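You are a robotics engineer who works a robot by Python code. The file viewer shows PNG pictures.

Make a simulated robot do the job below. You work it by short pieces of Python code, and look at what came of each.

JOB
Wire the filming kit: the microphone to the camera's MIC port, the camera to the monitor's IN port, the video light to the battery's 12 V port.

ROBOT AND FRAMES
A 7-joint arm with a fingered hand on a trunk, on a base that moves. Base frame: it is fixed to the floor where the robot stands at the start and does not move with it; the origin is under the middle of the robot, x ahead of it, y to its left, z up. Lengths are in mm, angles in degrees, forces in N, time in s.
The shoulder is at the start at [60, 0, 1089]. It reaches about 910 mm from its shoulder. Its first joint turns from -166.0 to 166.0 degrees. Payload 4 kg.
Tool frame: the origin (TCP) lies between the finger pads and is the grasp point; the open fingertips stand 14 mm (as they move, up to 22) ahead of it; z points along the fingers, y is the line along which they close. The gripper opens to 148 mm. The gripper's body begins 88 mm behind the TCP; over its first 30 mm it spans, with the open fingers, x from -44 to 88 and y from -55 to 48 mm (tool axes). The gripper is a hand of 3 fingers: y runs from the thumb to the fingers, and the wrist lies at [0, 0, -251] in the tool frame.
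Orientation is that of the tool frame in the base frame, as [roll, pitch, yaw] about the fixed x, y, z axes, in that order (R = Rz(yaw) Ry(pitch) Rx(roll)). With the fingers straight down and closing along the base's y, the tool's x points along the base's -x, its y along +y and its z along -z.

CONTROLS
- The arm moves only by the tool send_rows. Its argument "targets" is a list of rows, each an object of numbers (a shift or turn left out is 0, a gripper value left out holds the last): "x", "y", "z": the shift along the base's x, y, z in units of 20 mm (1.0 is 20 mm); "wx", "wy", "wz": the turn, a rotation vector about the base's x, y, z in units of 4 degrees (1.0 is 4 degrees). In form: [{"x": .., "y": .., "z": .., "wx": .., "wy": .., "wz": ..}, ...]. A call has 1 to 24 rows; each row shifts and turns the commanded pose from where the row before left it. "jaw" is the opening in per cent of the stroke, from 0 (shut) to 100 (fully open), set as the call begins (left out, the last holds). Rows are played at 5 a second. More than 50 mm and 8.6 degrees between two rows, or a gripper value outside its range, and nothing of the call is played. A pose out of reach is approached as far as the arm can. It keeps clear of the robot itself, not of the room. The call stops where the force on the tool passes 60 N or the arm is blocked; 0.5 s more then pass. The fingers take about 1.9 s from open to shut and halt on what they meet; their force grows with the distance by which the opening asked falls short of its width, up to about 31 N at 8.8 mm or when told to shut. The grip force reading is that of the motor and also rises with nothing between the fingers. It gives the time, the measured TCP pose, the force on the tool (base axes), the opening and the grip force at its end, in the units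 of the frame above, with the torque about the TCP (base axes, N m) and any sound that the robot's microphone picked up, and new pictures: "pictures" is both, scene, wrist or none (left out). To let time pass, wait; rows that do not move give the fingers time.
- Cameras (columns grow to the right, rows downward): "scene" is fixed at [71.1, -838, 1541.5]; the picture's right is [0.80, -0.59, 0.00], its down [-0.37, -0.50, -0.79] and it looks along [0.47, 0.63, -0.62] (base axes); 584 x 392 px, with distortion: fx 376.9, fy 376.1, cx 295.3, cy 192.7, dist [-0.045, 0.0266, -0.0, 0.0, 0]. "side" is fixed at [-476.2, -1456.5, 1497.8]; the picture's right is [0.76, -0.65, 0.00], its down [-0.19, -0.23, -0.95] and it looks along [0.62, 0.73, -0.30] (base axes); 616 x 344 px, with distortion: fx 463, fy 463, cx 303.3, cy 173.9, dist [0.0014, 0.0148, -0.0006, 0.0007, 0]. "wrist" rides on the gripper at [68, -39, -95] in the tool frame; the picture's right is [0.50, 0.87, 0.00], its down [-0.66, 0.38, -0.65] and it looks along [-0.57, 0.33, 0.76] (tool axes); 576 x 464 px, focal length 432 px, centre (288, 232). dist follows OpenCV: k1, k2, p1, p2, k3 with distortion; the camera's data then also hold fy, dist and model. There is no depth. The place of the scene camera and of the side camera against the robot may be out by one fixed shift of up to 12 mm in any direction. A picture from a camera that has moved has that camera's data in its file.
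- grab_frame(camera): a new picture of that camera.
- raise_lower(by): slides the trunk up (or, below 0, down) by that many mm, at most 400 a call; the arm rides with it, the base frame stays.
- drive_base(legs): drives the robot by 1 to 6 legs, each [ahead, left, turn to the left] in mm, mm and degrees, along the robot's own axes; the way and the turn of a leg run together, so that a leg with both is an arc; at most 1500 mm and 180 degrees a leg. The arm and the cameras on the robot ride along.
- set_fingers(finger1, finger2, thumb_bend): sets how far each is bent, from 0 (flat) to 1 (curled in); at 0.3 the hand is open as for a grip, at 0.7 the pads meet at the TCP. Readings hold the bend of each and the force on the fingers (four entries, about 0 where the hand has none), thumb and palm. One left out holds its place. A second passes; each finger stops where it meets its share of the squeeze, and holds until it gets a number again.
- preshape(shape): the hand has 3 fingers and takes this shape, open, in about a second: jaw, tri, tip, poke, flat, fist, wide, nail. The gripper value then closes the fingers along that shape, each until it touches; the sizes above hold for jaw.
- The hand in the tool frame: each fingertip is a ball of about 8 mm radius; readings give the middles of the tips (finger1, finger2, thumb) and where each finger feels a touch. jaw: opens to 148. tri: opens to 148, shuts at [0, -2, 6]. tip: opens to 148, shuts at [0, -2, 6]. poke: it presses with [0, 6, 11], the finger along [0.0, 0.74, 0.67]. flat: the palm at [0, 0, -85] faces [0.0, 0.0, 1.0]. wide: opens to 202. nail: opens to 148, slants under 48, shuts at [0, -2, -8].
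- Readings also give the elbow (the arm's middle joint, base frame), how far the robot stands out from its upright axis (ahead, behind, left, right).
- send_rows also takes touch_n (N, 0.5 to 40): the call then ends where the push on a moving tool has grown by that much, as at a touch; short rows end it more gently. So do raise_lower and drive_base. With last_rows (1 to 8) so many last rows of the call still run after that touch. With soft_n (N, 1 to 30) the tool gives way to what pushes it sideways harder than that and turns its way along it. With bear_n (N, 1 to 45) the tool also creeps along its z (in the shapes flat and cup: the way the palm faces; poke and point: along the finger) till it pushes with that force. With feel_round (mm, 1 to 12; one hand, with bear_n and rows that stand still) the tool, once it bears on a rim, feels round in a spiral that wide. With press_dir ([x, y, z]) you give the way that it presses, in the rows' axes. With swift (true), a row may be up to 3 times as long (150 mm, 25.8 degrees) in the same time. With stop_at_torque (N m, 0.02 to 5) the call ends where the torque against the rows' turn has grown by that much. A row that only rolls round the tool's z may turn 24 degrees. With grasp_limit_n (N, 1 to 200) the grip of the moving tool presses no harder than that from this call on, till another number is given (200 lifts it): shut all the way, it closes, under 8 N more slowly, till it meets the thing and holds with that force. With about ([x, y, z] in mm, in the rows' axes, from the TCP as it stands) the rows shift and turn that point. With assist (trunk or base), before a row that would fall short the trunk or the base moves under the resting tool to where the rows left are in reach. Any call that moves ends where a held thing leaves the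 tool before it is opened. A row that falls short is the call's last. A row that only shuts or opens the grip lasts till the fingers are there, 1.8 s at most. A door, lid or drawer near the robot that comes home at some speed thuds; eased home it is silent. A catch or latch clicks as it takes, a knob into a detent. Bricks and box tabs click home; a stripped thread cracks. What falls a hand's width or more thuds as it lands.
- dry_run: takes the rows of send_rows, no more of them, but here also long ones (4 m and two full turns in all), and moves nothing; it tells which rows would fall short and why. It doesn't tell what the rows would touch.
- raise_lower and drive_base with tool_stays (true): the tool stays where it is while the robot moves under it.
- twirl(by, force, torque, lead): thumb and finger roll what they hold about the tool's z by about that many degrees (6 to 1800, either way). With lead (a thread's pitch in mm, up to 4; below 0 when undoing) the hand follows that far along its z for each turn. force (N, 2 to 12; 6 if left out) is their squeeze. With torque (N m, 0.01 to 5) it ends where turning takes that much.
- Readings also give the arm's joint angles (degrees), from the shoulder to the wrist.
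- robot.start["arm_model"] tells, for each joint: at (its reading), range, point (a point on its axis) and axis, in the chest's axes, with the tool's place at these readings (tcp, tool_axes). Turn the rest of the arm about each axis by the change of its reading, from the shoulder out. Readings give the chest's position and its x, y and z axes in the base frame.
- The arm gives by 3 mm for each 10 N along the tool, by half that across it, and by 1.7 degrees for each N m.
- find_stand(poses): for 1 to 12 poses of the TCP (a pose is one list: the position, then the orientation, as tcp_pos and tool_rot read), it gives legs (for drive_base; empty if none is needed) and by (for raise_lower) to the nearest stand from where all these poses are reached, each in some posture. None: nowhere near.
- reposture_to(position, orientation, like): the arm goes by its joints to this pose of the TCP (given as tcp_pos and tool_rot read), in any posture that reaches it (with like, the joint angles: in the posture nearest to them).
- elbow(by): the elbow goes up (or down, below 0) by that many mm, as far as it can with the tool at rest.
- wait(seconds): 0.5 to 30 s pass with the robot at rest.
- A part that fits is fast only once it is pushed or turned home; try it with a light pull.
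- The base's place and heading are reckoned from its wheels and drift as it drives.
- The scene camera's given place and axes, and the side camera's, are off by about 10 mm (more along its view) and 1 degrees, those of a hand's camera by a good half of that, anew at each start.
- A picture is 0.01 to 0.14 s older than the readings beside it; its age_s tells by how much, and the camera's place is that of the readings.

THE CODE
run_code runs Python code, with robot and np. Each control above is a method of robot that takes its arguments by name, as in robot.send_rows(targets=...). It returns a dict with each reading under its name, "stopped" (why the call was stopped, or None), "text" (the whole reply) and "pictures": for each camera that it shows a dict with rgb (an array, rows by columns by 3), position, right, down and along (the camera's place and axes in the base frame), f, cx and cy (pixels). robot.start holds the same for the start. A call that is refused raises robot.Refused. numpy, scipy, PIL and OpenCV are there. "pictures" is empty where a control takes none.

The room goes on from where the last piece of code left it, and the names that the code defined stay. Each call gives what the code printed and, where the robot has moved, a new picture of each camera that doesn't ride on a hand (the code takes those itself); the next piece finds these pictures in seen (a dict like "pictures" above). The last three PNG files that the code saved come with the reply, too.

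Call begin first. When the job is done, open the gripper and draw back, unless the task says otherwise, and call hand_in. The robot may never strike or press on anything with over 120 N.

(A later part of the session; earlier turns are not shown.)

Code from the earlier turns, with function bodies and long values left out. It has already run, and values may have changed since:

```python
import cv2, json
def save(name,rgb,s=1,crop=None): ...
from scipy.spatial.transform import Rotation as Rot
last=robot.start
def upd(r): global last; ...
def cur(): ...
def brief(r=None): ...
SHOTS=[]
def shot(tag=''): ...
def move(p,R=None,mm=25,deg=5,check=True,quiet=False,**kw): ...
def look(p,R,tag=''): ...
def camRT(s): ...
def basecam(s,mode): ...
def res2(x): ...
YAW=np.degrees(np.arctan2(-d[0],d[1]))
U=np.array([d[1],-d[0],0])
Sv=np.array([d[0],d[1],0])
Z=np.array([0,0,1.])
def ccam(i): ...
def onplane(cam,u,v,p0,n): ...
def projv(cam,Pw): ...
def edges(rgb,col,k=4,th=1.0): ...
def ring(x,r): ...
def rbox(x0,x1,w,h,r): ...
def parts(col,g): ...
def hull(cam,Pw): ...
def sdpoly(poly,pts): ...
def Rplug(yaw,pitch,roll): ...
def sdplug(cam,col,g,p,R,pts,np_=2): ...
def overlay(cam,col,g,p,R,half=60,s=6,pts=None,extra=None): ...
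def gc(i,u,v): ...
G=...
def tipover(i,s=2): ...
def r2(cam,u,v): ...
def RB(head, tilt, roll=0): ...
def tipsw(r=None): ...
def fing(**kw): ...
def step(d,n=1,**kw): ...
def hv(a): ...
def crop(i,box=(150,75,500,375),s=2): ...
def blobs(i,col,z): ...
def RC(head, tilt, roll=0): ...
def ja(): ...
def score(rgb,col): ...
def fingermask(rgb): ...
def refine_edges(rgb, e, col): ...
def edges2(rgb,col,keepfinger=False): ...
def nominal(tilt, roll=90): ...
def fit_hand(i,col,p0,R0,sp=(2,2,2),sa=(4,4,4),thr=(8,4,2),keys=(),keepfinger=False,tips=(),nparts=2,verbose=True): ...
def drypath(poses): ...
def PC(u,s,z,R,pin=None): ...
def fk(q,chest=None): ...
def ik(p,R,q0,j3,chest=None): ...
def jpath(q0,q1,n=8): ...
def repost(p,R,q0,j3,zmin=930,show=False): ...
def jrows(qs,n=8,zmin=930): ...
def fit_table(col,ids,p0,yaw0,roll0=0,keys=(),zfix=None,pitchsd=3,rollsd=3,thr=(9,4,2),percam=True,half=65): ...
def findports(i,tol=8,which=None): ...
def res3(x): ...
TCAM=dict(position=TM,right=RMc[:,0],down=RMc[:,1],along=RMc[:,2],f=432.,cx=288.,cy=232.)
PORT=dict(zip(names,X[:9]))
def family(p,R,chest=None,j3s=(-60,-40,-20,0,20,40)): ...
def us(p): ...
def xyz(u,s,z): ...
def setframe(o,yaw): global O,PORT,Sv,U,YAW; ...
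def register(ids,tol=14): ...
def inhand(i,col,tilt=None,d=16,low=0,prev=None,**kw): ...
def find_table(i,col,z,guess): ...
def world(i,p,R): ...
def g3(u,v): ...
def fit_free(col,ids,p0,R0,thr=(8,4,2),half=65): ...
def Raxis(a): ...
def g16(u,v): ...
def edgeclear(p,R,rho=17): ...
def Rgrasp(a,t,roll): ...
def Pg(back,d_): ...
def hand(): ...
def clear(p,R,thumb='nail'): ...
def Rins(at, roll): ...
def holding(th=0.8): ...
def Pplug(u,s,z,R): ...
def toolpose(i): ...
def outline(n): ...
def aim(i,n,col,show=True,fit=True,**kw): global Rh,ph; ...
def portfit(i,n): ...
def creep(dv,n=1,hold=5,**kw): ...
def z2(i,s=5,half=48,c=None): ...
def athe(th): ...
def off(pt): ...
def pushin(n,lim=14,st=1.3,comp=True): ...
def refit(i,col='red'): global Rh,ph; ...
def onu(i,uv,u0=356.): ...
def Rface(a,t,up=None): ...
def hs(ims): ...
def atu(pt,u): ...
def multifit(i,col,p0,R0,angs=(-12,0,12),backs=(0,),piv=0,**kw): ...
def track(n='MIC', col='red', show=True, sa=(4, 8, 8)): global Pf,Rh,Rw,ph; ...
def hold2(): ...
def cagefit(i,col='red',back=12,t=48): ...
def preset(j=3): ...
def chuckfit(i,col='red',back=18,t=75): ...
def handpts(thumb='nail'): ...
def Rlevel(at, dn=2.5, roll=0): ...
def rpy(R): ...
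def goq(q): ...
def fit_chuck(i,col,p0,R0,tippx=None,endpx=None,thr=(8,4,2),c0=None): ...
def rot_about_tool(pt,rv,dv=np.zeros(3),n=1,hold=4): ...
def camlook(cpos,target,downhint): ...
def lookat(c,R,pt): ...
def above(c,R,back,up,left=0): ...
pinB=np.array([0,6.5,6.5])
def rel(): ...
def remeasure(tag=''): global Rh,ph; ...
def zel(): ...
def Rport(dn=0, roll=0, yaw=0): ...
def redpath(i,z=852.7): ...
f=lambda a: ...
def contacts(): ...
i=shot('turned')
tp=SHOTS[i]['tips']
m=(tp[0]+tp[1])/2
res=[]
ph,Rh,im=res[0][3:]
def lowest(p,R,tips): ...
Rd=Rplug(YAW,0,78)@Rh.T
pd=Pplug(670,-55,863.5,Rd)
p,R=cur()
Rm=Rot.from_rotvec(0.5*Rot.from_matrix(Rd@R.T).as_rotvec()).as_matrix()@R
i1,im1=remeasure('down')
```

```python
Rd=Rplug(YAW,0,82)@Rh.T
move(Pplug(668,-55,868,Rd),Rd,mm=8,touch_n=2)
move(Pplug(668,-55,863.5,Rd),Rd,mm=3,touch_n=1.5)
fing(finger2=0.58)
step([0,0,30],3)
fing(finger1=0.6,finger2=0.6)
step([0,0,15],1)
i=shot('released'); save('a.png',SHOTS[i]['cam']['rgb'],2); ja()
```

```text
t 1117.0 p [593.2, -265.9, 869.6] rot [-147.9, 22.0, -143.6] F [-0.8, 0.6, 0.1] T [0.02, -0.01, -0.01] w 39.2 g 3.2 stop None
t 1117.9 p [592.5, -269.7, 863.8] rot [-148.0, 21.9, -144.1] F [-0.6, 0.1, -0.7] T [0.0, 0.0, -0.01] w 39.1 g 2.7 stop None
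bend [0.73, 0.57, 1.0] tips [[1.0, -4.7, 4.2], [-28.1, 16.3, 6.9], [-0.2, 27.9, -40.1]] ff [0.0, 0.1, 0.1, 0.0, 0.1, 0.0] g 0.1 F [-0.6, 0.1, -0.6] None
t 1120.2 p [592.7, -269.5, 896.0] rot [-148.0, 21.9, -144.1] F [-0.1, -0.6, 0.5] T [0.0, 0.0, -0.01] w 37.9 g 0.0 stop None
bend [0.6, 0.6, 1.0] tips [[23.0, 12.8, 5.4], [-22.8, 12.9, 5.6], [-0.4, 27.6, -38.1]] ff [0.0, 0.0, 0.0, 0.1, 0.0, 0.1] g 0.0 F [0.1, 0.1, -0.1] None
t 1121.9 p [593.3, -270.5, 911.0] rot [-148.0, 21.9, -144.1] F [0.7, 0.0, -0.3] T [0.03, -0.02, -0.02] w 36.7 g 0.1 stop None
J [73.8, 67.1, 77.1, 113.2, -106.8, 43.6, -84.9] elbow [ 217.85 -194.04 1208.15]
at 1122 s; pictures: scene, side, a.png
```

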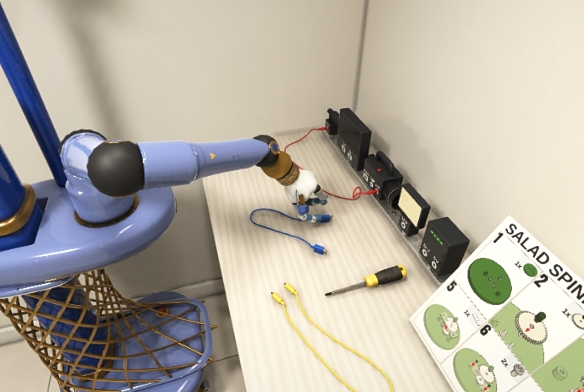

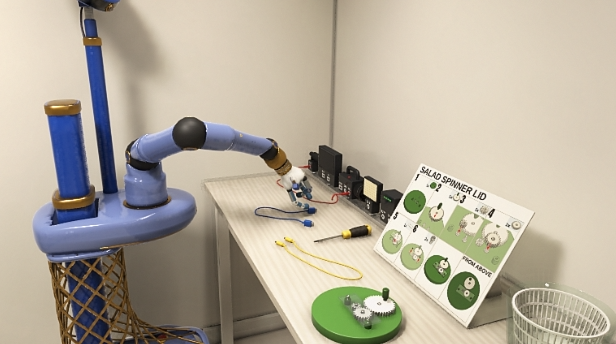

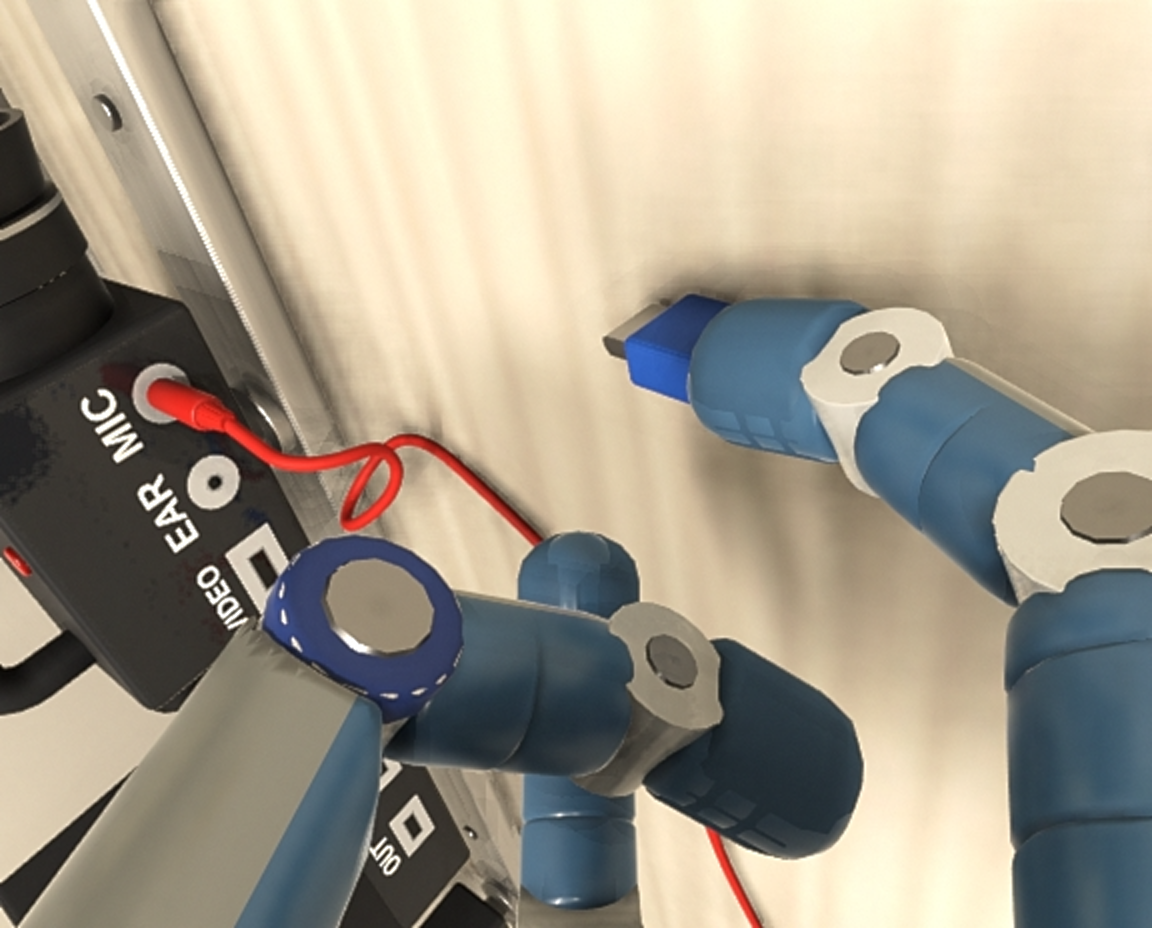

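```python
print([ (j['at'],j['range']) for j in robot.start['arm_model']['joints']] if 'joints' in robot.start['arm_model'] else robot.start['arm_model'])
for port in('VID','IN'):
  for t in(62,75,90):
    R=Rot.from_rotvec(Sv*3,degrees=True).as_matrix()@RC(YAW,t,-88); p=PORT[port]-U*18-R@pinB
    out=[]
    for j3 in(-40,-20,0,20):
        q,e=ik(p,R,[-14,72,0,73,-130,60,-110],j3); out.append((q.round(0).astype(int).tolist(),round(e,1),int(us(fk(q)[2][3])[1])))
    print(port,t); [print('   ',o) for o in out]
c=xyz(655,-55,861)
R0=RC(YAW,50,0); R1=RC(YAW,50,-22)
ids=[look(above(c,R0,35,35,-5),R0,'bA'),look(above(c,R1,32,40,3),R1,'bA')]
x,ims=fit_table('blue',ids,xyz(668,-55,861),YAW,92,zfix=861.3,rollsd=20,thr=(25,12,6,3,2))
save('a.png',hs([SHOTS[i]['cam']['rgb'] for i in ids]),1.6); save('b.png',hs(ims))
```

```text
{'at': [-8.17, -20.5, -50.03, 100.24, -15.58, 93.14, -130.87], 'range': [[-164.0, 164.0], [-84.0, 118.0], [-147.0, 147.0], [2.0, 147.0], [-164.0, 164.0], [-115.0, 115.0], [-172.0, 172.0]], 'point': [[60.0, 0.0, -161.7], [60.1, 0.0, 0.2], [25.1, -5.0, 94.8], [-30.9, -41.3, 323.7], [39.4, -115.1, 364.5], [205.4, -258.8, 376.5], [205.4, -258.8, 306.5]], 'axis': [[-0.0001, 0.0, -1.0], [-0.1422, 0.9898, 0.0], [-0.3466, -0.0498, 0.9367], [0.6192, 0.7379, 0.2683], [0.755, -0.6535, 0.0548], [0.6544, 0.7561, 0.0001], [0.0001, 0.0001, -1.0]], 'slides': [False, False, False, False, False, False, False], 'tcp': [205.4, -258.8, 125.8], 'tool_axes': [[-1.0, 0.0001, -0.0001], [0.0001, 1.0, 0.0001], [0.0001, 0.0001, -1.0]]}
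VID 62
    ([-37, 75, -40, 89, -124, 44, -83], np.float64(0.0), 277)
    ([-23, 68, -20, 89, -131, 57, -95], np.float64(0.0), 213)
    ([-9, 65, 0, 89, -139, 66, -106], np.float64(0.0), 145)
    ([6, 68, 20, 89, -149, 75, -118], np.float64(0.0), 77)
VID 75
    ([-33, 74, -40, 96, -150, 54, -63], np.float64(0.0), 255)
    ([-18, 66, -20, 96, -155, 61, -80], np.float64(0.0), 184)
    ([-3, 63, 0, 96, -161, 67, -96], np.float64(0.0), 111)
    ([13, 66, 20, 96, -168, 71, -111], np.float64(0.0), 38)
VID 90
    ([-25, 73, -40, 98, -172, 68, -52], np.float64(0.0), 215)
    ([-10, 65, -20, 98, -180, 69, -70], np.float64(0.0), 140)
    ([6, 63, 0, 98, 174, 68, -86], np.float64(0.0), 66)
    ([21, 65, 20, 98, 168, 66, -102], np.float64(0.0), -7)
IN 62
    ([-47, 78, -40, 81, -100, 42, -102], np.float64(0.0), 326)
    ([-35, 71, -20, 81, -113, 56, -108], np.float64(0.0), 274)
    ([-22, 69, 0, 81, -125, 67, -115], np.float64(0.0), 217)
    ([-8, 71, 20, 81, -137, 77, -124], np.float64(0.0), 157)
IN 75
    ([-45, 75, -40, 91, -131, 46, -76], np.float64(0.0), 316)
    ([-31, 67, -20, 91, -138, 58, -90], np.float64(0.0), 255)
    ([-17, 65, 0, 91, -145, 66, -102], np.float64(0.0), 189)
    ([-2, 67, 20, 91, -154, 74, -115], np.float64(0.0), 120)
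IN 90
    ([-39, 74, -40, 97, -159, 59, -58], np.float64(0.0), 289)
    ([-25, 66, -20, 97, -164, 64, -75], np.float64(0.0), 220)
    ([-9, 63, 0, 97, -170, 68, -91], np.float64(0.0), 147)
    ([7, 66, 20, 97, -177, 69, -107], np.float64(0.0), 73)
t 1124.2 p [564.7, -255.9, 903.9] rot [-130.3, 0.1, -108.7] F [-0.4, -0.1, 0.2] T [0.02, -0.02, -0.01] w 36.7 g 0.1 stop None
292 [82.3, 67.0, 72.4, 126.1, -137.7, 33.9, -100.7] [65.2, 78.5, 1086.5]
t 1126.0 p [572.5, -245.3, 911.0] rot [-129.9, -22.1, -108.2] F [-0.1, 1.0, 0.5] T [-0.01, 0.02, 0.03] w 36.7 g 0.0 stop None
293 [71.1, 62.6, 68.9, 130.4, -145.7, 55.2, -100.0] [64.1, 78.4, 1086.1]
blue p [ 617.1  -268.5   861.02] us [670.74 -55.62 860.97] ypr [-18.76   5.77  89.4 ] {} med 0.18 n 327
at 1127 s; pictures: scene, side, a.png, b.png
```

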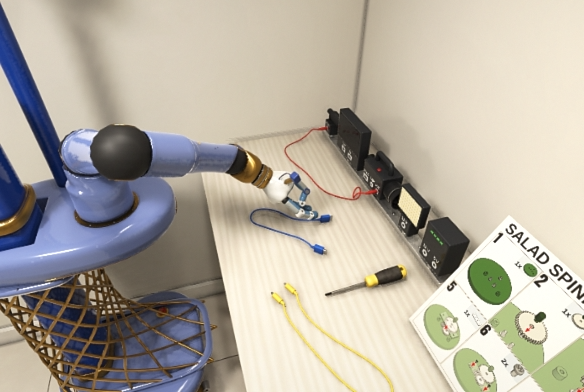

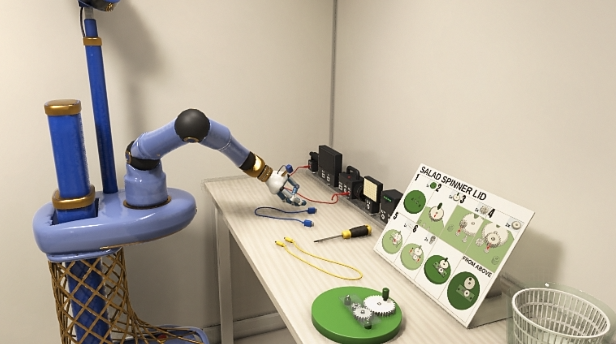

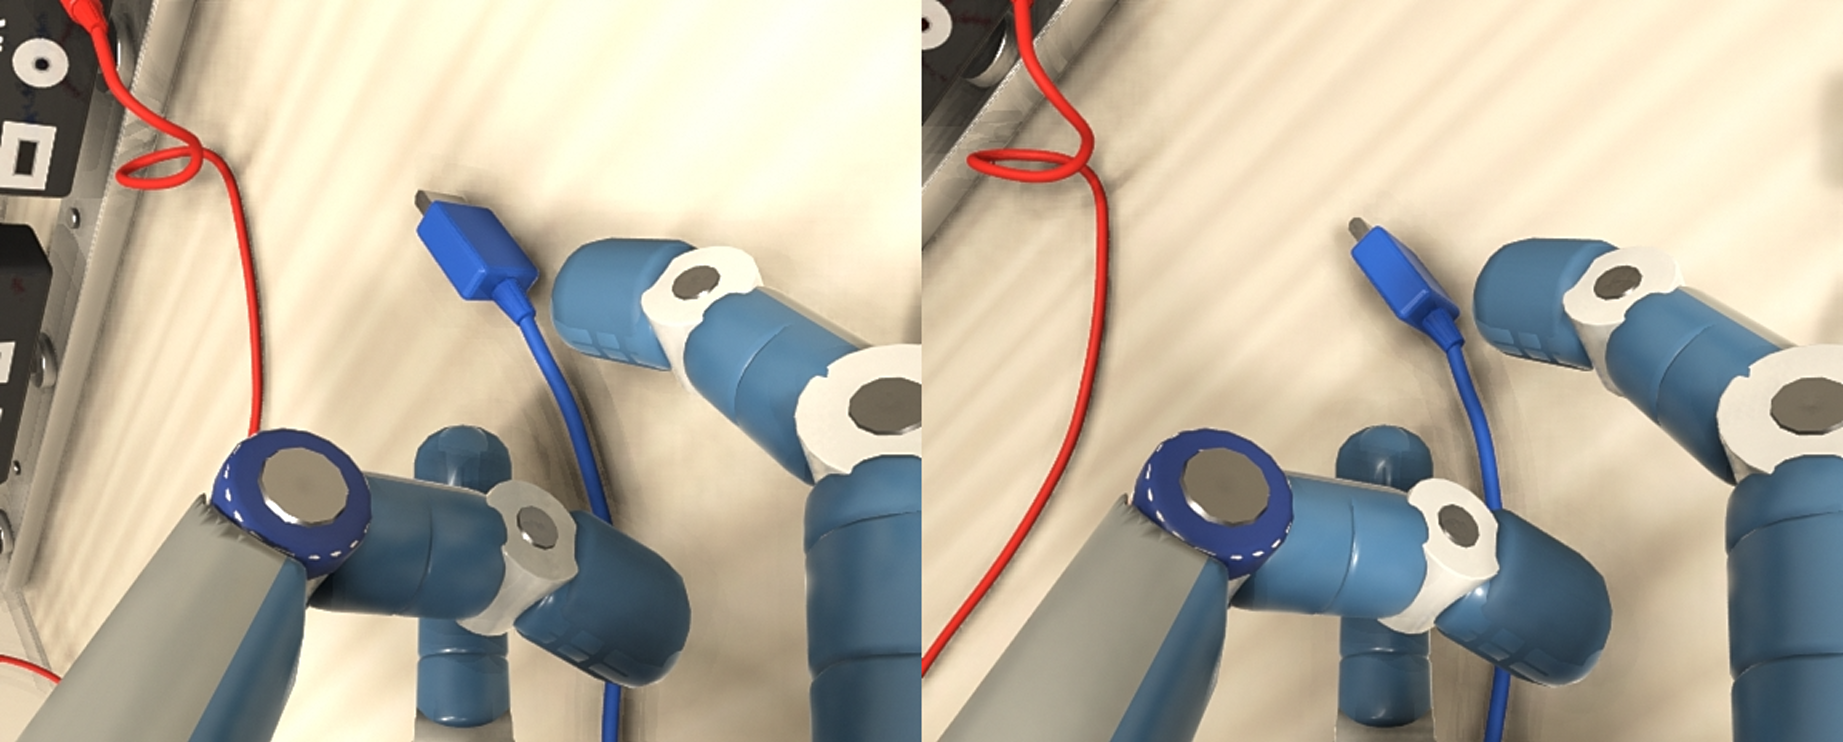

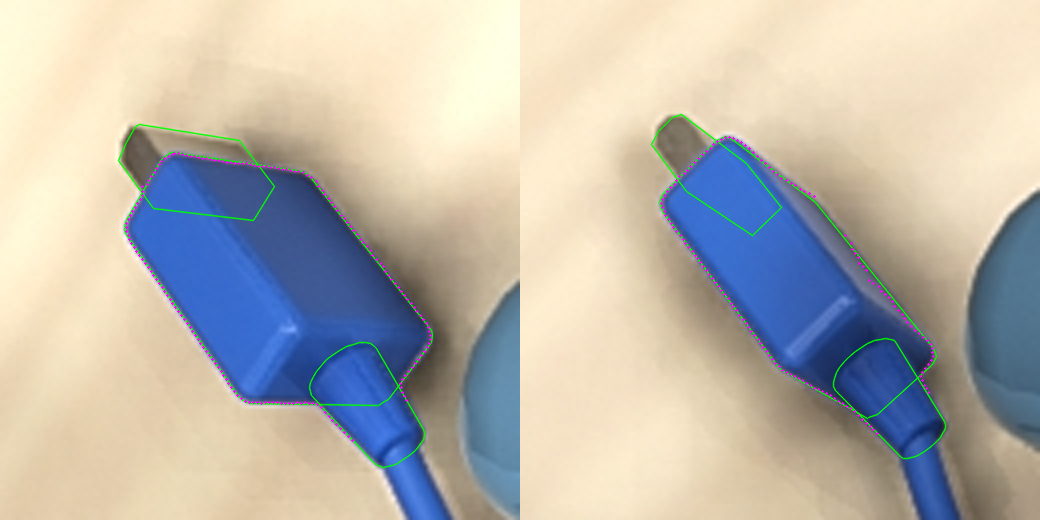

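```python
xa=x.copy(); pf=xa[:3]; hd=xa[3]; TILT=60
R=RC(hd+3,60,0)
tgt=pf-hv(hd)*17; tgt[2]=862.8
for j3 in(40,55,70,85): print(ik(tgt-R@pinB,R,[70,60,60,125,-140,30,-100],j3))
move(tgt+Z*80-R@pinB,R); ja()
upd(robot.preshape(shape='jaw')); upd(robot.send_rows(targets=[{}]*3,jaw=20)); print(last['fingertips'],last['bend'],last['width'])
print(clear(tgt-R@pinB,R,'jaw'))
move(tgt+Z*25-R@pinB,R,mm=15,touch_n=3); ja()
upd(robot.wait(seconds=0.5))
i=shot('over'); save('a.png',SHOTS[i]['cam']['rgb'],2)
```

```text
(array([ 60.32,  54.12,  40.  , 121.55, 161.04,  34.45, -30.2 ]), np.float64(4.0226754011823606e-13))
(array([ 72.03,  65.21,  55.  , 121.55, 176.72,  31.38, -58.37]), np.float64(3.7286531343533874e-13))
(array([  81.72,   83.26,   70.  ,  121.54, -161.32,   34.35,  -97.25]), np.float64(5.783362770209766e-13))
(array([  87.21,  108.11,   85.  ,  121.54, -146.7 ,   46.42, -134.08]), np.float64(4.4611351483502037e-13))
t 1128.0 p [597.9, -263.5, 949.7] rot [-120.1, -0.2, -106.1] F [0.2, -0.6, 0.4] T [0.01, 0.01, -0.01] w 36.2 g 0.0 stop None
J [83.5, 70.6, 76.5, 124.0, -147.8, 31.7, -97.6] elbow [ 167.84 -218.82 1190.05]
[[19.0, 10.6, 6.3], [-19.6, 11.4, 5.7], [-0.2, -23.1, 6.0]] [0.62, 0.62, 0.62] 29.2
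face 148 th tip, table -1 f1 tip, wall 460 f1 kn
t 1133.9 p [600.4, -263.6, 897.0] rot [-119.9, 0.3, -105.6] F [-0.3, -0.1, -0.2] T [0.0, 0.01, 0.02] w 29.7 g 0.0 stop None
J [82.6, 80.4, 72.6, 122.6, -156.6, 33.6, -98.7] elbow [ 174.46 -226.31 1133.35]
at 1134 s; pictures: scene, side, a.png
```

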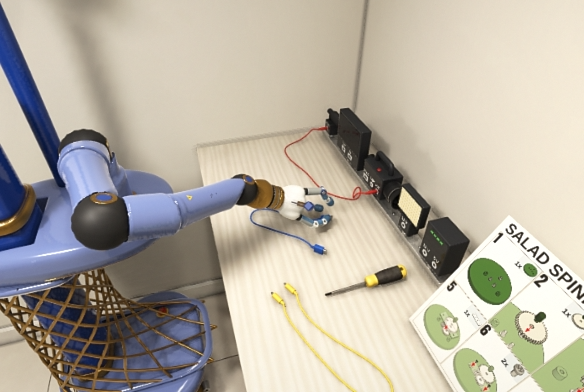

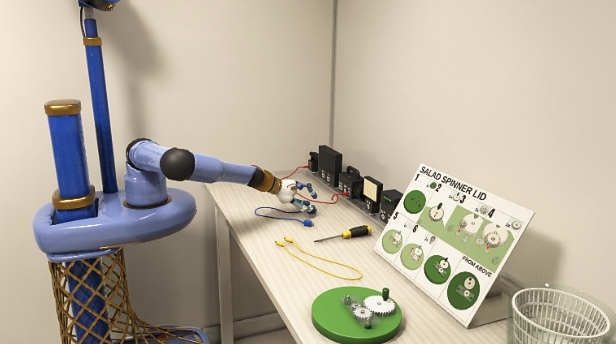

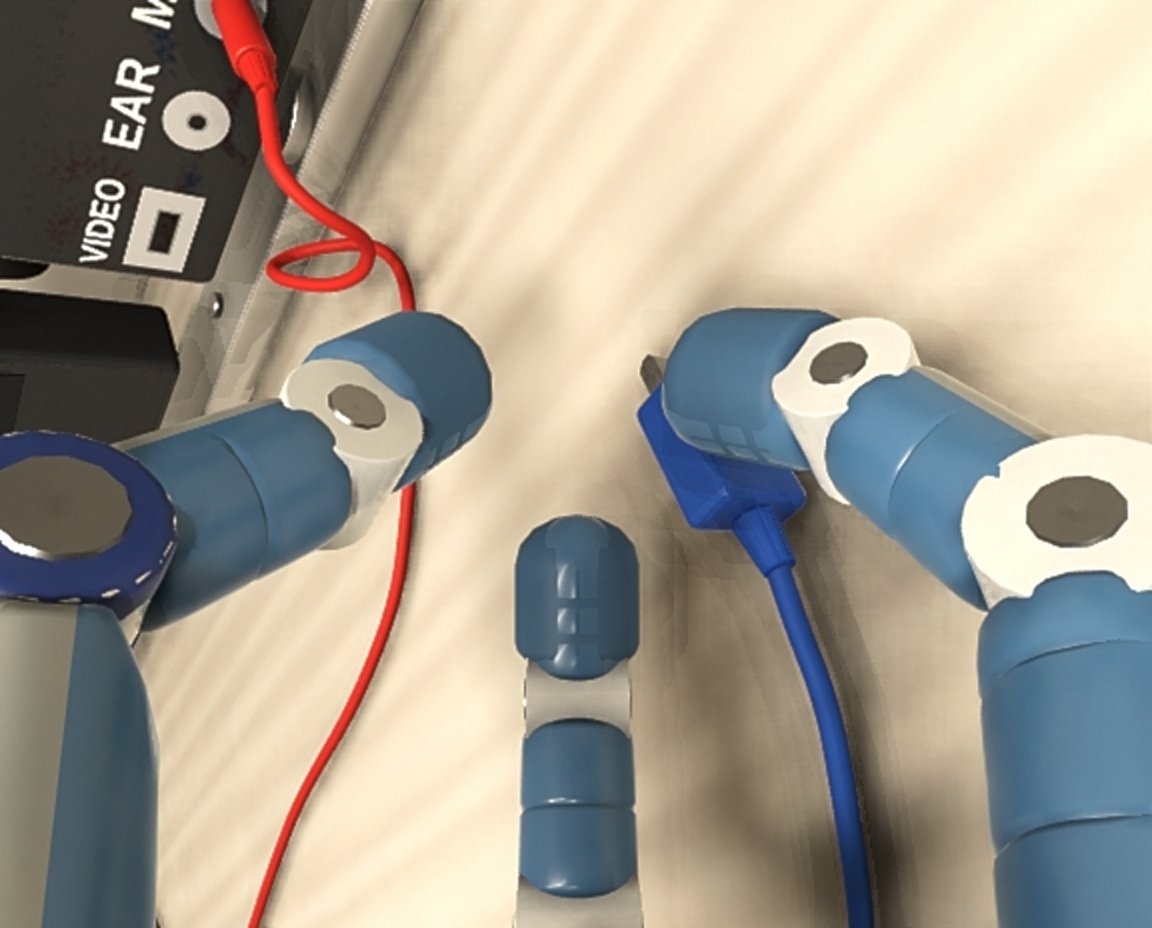

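```python
upd(robot.send_rows(targets=[{}]*3,jaw=16)); print(last['fingertips'])
move(tgt+Z*6-R@pinB,R,mm=6,touch_n=2); ja()
upd(robot.wait(seconds=0.5)); hand()
i=shot('straddle'); x,ims=fit_table('blue',[i],xa[:3],xa[3],xa[5],zfix=861.2,rollsd=5,thr=(8,4,2))
p,R_=cur(); print('pin',us(p+R_@pinB), 'behind',(x[:3]-(p+R_@pinB))@hv(x[3]),'left',((p+R_@pinB)-x[:3])@hv(x[3]+90),clear(p,R_,'jaw'))
save('a.png',hs([SHOTS[i]['cam']['rgb']]+ims),1.6)
```

```text
[[16.7, 9.9, 5.7], [-17.0, 9.3, 6.9], [1.0, -19.8, 6.2]]
t 1137.0 p [595.8, -259.3, 876.3] rot [-120.1, -0.1, -105.6] F [0.7, 0.7, 0.4] T [-0.01, -0.04, 0.0] w 23.4 g 0.0 stop None
J [83.3, 85.2, 72.6, 122.6, -157.4, 35.6, -102.9] elbow [ 169.72 -231.38 1101.85]
tips [[16.7, 9.9, 5.7], [-17.0, 9.3, 6.9], [1.0, -19.8, 6.2]] ff [0.1, 0.0, 0.0, 0.0, 0.0, 0.1] touch None
blue p [ 615.88 -267.85  860.82] us [669.38 -55.39 860.77] ypr [-20.36   3.81  91.36] {} med 0.28 n 168
pin [650.08 -53.53 867.47] behind 19.34753149846365 left 1.2493528784910706 face 153 th tip, table 5 f1 tip, wall 460 f1 kn
at 1137 s; pictures: scene, side, a.png
```

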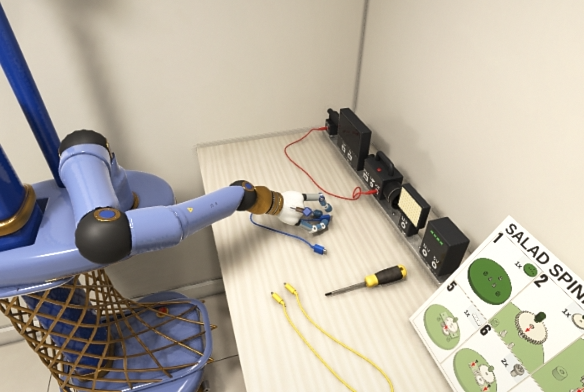

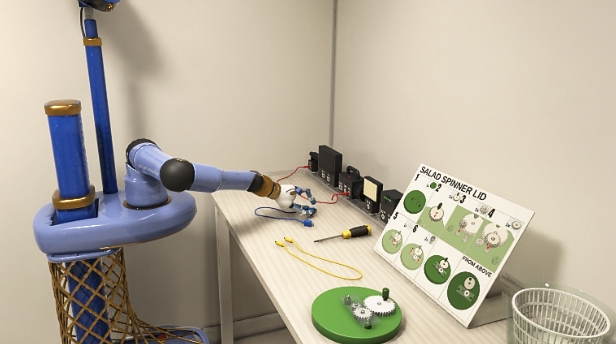

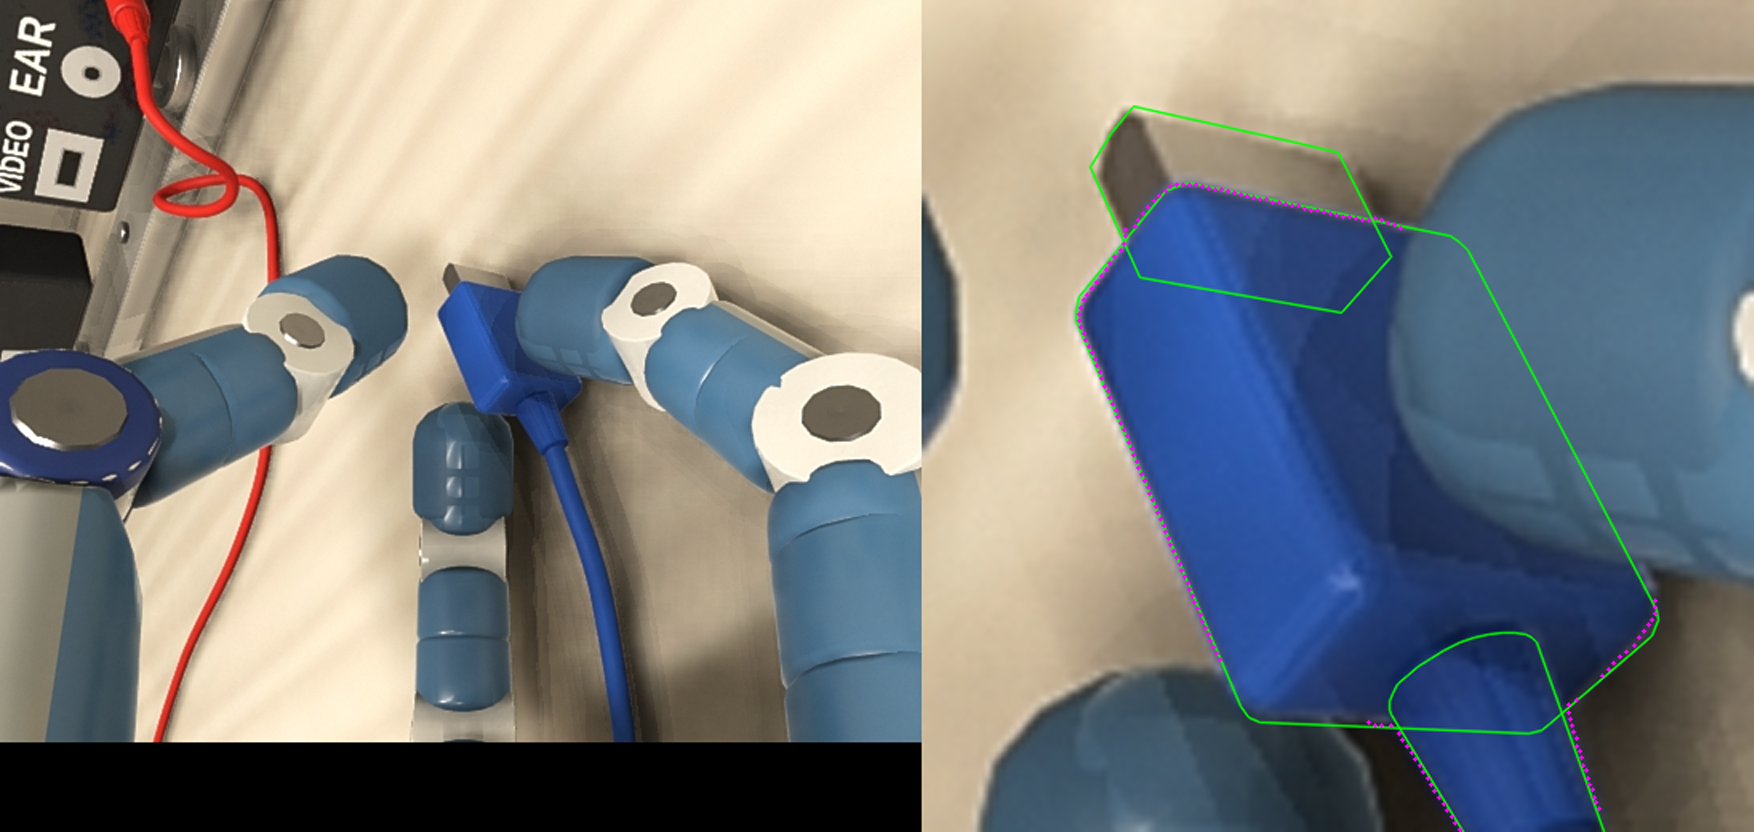

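```python
xa=x.copy()
creep(hv(hd)*2.2-hv(hd+90)*1.2-Z*4.2,2,4,touch_n=2.5)
p,R_=cur(); print('pin',us(p+R_@pinB), 'behind',(x[:3]-(p+R_@pinB))@hv(x[3]),'left',((p+R_@pinB)-x[:3])@hv(x[3]+90),clear(p,R_,'jaw'))
upd(robot.send_rows(targets=[{}]*6,jaw=0,grasp_limit_n=5)); brief(); hand()
upd(robot.wait(seconds=0.6)); brief(); hand()
p,R_=cur(); ph=R_.T@(xa[:3]-p); Rh=R_.T@Rplug(*xa[3:6])
i1,im1=remeasure('chuck5'); contacts(); print(zel())
save('a.png',hs([SHOTS[i1]['cam']['rgb'],im1]),1.3)
```

```text
F(u,s,z) [0.05 0.07 0.16] ff [0.0, 0.0, 0.0, 0.1, 0.0, 0.0]  
pin [654.22 -53.62 863.57] behind 15.204097552257306 left 1.2935697692082935 face 149 th tip, table 1 f1 tip, wall 460 f1 kn
t 1141.0 p [599.8, -260.7, 872.5] rot [-120.1, -0.1, -105.6] F [0.2, -0.5, 0.1] T [-0.01, -0.02, 0.01] w 6.7 g 5.2 stop None
tips [[12.2, 5.7, 6.3], [-11.0, 4.4, 5.8], [0.5, -9.1, 4.9]] ff [5.2, 5.1, 0.0, 0.0, 2.8, 0.0] touch [[5.6, 5.2, 6.1], [-4.8, 4.7, 6.3], [0.1, -4.5, 6.9]]
t 1141.6 p [599.8, -260.7, 872.5] rot [-120.1, -0.1, -105.6] F [0.2, -0.6, 0.2] T [0.0, 0.0, -0.02] w 6.7 g 5.3 stop None
tips [[12.2, 5.7, 6.3], [-11.0, 4.4, 5.8], [0.5, -9.1, 4.9]] ff [5.0, 4.9, 0.0, 0.0, 2.9, 0.0] touch [[5.5, 4.8, 5.7], [-4.5, 4.9, 5.8], [0.6, -4.4, 6.9]]
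blue d [ 1.37  0.59 -1.08] rot(roll,pitch,yaw) [2.34 1.66 1.12] [] sd [0.49 1.08 0.51 2.11 1.21 2.17] n 52 med 0.1
  pinch 16.4 behind front; axis left -0.1, up -3.0 of tips; yaw -3.1, nose up -2.5
  in hand roll 3.9 pitch(down) 2.5 yaw(left) -3.1 | table frame roll 93.8 pitch(down) 2.6 yaw(left) -0.2 front [670.81 -54.37 861.3 ]
f1 tip in plug frame [-15.82   3.12  11.29] touch [-16.31   3.72   4.55]
f2 tip in plug frame [-16.94   2.87 -11.92] touch [-16.81   2.88  -5.4 ]
0.9170603378499539
at 1142 s; pictures: scene, side, a.png
```

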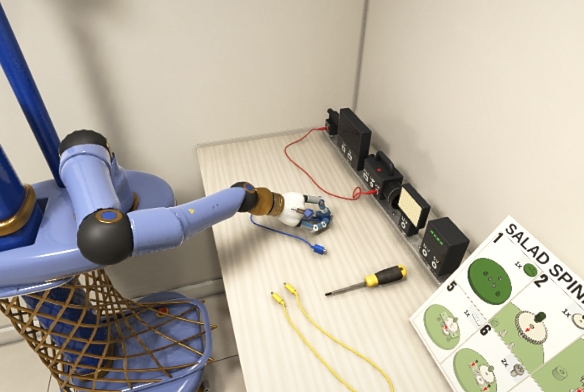

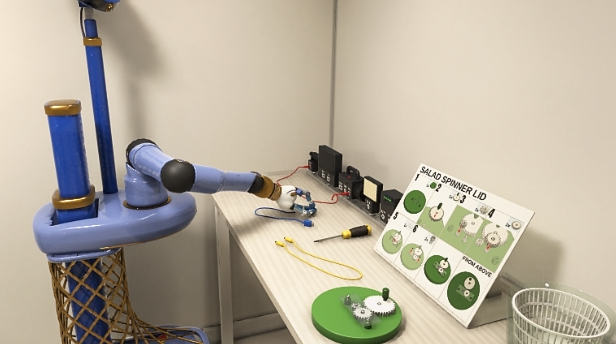

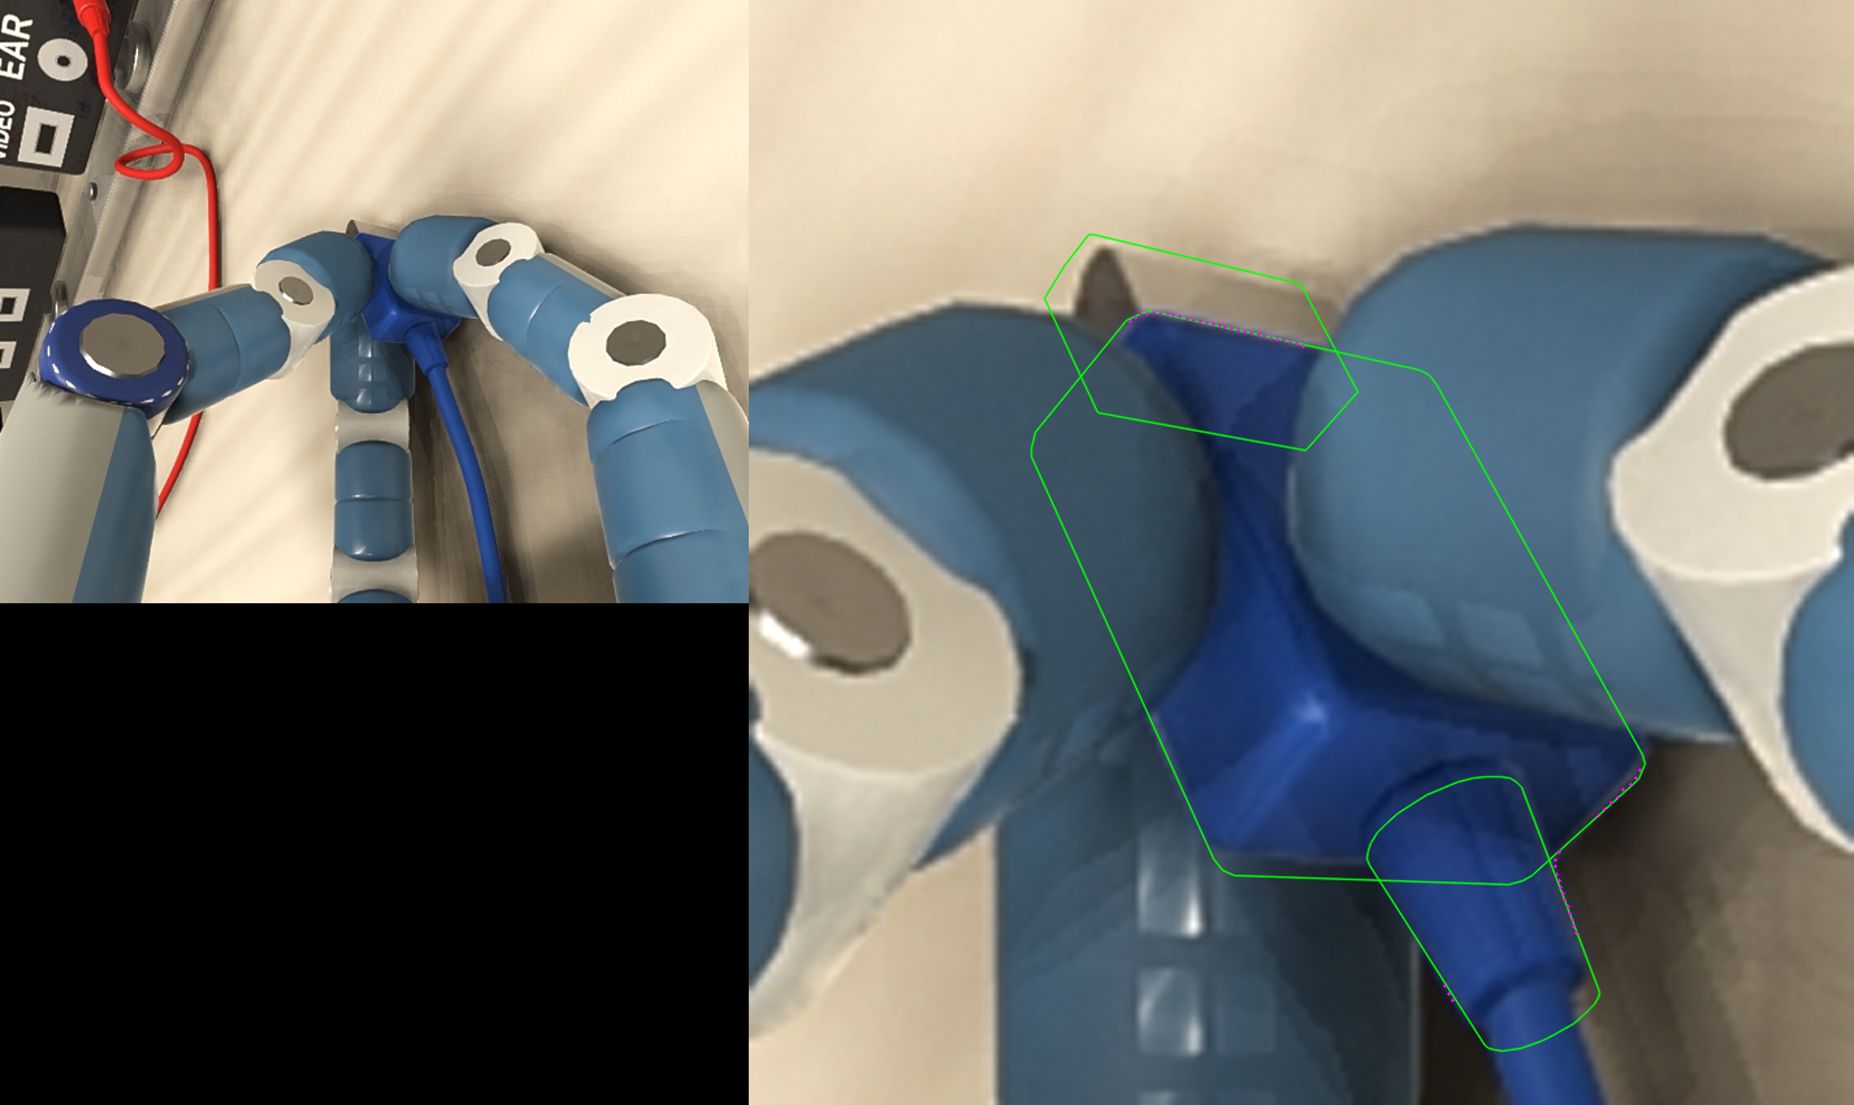

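```python
step([0,0,8],2); hand()
upd(robot.send_rows(targets=[{}]*5,jaw=0,grasp_limit_n=9)); hand()
i1,im1=remeasure('chuck9'); contacts(); print(zel())
upd(robot.send_rows(targets=[{}]*5,jaw=0,grasp_limit_n=14)); hand()
upd(robot.wait(seconds=1)); hand()
i2,im2=remeasure('chuck14'); contacts(); print(zel())
save('a.png',hs([im1,im2]))
```

```text
t 1142.4 p [598.7, -263.0, 881.1] rot [-120.1, -0.1, -105.6] F [0.2, 0.4, -1.1] T [0.01, 0.0, -0.03] w 6.8 g 4.4 stop None
tips [[12.2, 5.7, 6.3], [-11.0, 5.8, 6.3], [0.5, -9.1, 4.9]] ff [5.8, 5.7, 0.1, 0.1, 2.5, 0.0] touch [[5.8, 6.6, 5.4], [-4.9, 6.0, 5.9], [-0.1, -3.8, 6.5]]
tips [[11.1, 6.4, 6.5], [-9.9, 5.5, 5.9], [-0.1, -7.2, 5.4]] ff [8.6, 8.6, 0.0, 0.0, 5.0, 0.0] touch [[6.9, 5.8, 5.3], [-5.2, 6.1, 6.1], [0.6, -3.3, 7.0]]
blue d [-0.54 -0.9   0.28] rot(roll,pitch,yaw) [-1.28  0.08 -1.54] [] sd [0.45 1.09 0.45 2.02 1.18 2.08] n 54 med 0.09
  pinch 16.2 behind front; axis left -0.3, up -2.6 of tips; yaw -3.0, nose up -4.1
  in hand roll 2.6 pitch(down) 4.1 yaw(left) -3.0 | table frame roll 92.5 pitch(down) 4.2 yaw(left) -0.0 front [669.92 -57.12 868.9 ]
f1 tip in plug frame [-15.58   2.59  10.02] touch [-16.61   3.45   5.82]
f2 tip in plug frame [-16.81   2.62 -10.97] touch [-16.65   2.23  -6.25]
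1.424346927422179
tips [[11.1, 6.4, 6.5], [-10.4, 4.6, 6.3], [0.3, -7.0, 5.0]] ff [13.4, 13.5, 0.1, 0.0, 8.4, 0.1] touch [[5.8, 5.9, 5.7], [-4.8, 5.9, 6.0], [-0.5, -2.2, 7.2]]
tips [[11.1, 6.4, 6.5], [-9.8, 6.0, 6.0], [0.3, -7.0, 5.0]] ff [14.4, 14.2, 0.0, 0.1, 8.2, 0.0] touch [[5.8, 5.8, 6.1], [-5.3, 6.0, 6.2], [-0.5, -1.7, 6.6]]
blue d [-0.11 -0.88 -0.07] rot(roll,pitch,yaw) [-1.39  0.2  -1.62] [] sd [0.4  0.93 0.43 2.12 1.26 2.02] n 52 med 0.09
  pinch 16.2 behind front; axis left -0.3, up -2.8 of tips; yaw -2.7, nose up -5.7
  in hand roll 1.3 pitch(down) 5.7 yaw(left) -2.7 | table frame roll 91.2 pitch(down) 5.8 yaw(left) 0.2 front [669.75 -57.01 868.04]
f1 tip in plug frame [-15.6    2.78  10.11] touch [-15.96   3.35   4.81]
f2 tip in plug frame [-16.87   2.79 -10.76] touch [-16.48   2.83  -6.27]
1.8330422476092894
at 1146 s; pictures: scene, side, a.png
```

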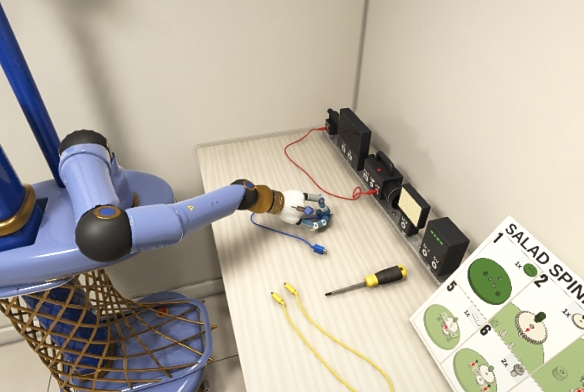

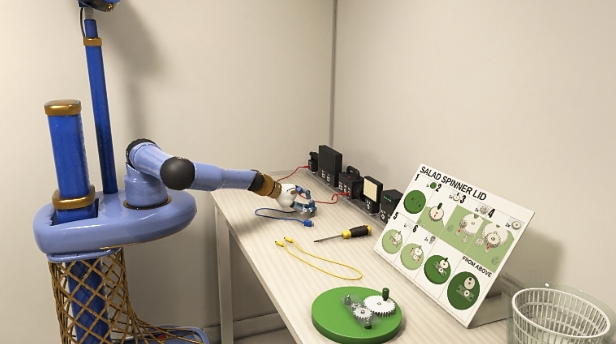

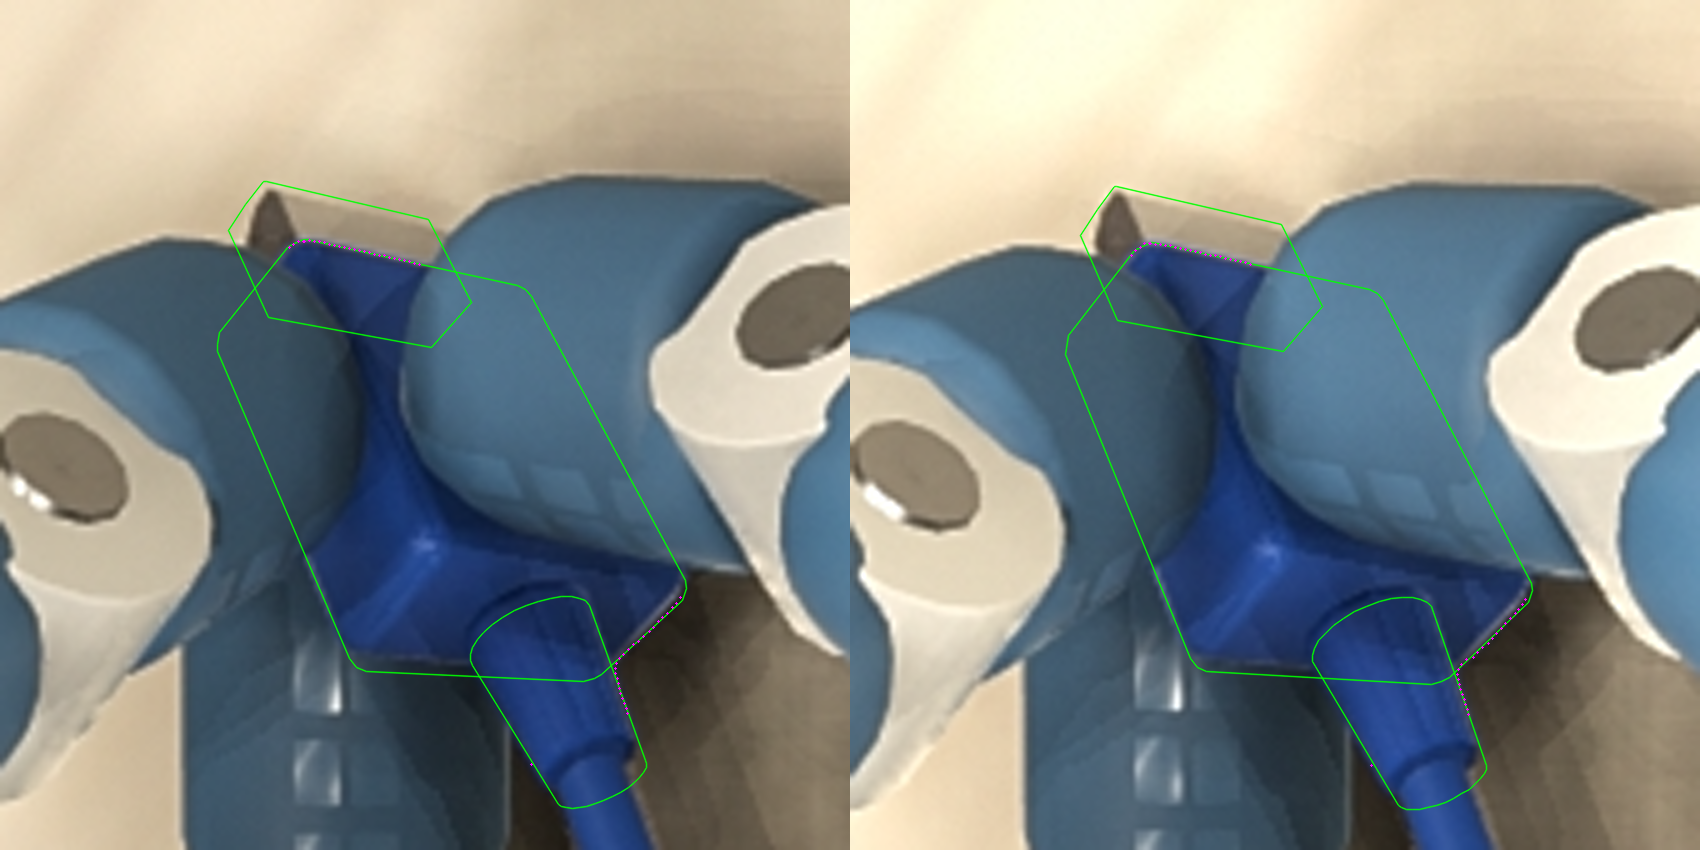

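```python
def zoom(i,x0,y0,w,h,s=10,gam=0.6,tick=10):
    a=SHOTS[i]['cam']['rgb'][y0:y0+h,x0:x0+w].astype(float)/255
    a=cv2.resize((255*a**gam).astype(np.uint8),None,fx=s,fy=s,interpolation=cv2.INTER_CUBIC)
    for X in range((x0//tick+1)*tick,x0+w,tick):
        px=int((X-x0+.5)*s); cv2.line(a,(px,0),(px,12),(255,0,0)); cv2.putText(a,str(X),(px-14,26),0,.45,(255,0,0))
    for Y in range((y0//tick+1)*tick,y0+h,tick):
        py=int((Y-y0+.5)*s); cv2.line(a,(0,py),(12,py),(255,0,0)); cv2.putText(a,str(Y),(14,py+4),0,.45,(255,0,0))
    return a
save('a.png',zoom(i2,250,160,120,140,10))
```

```text
at 1146 s; pictures: a.png
```

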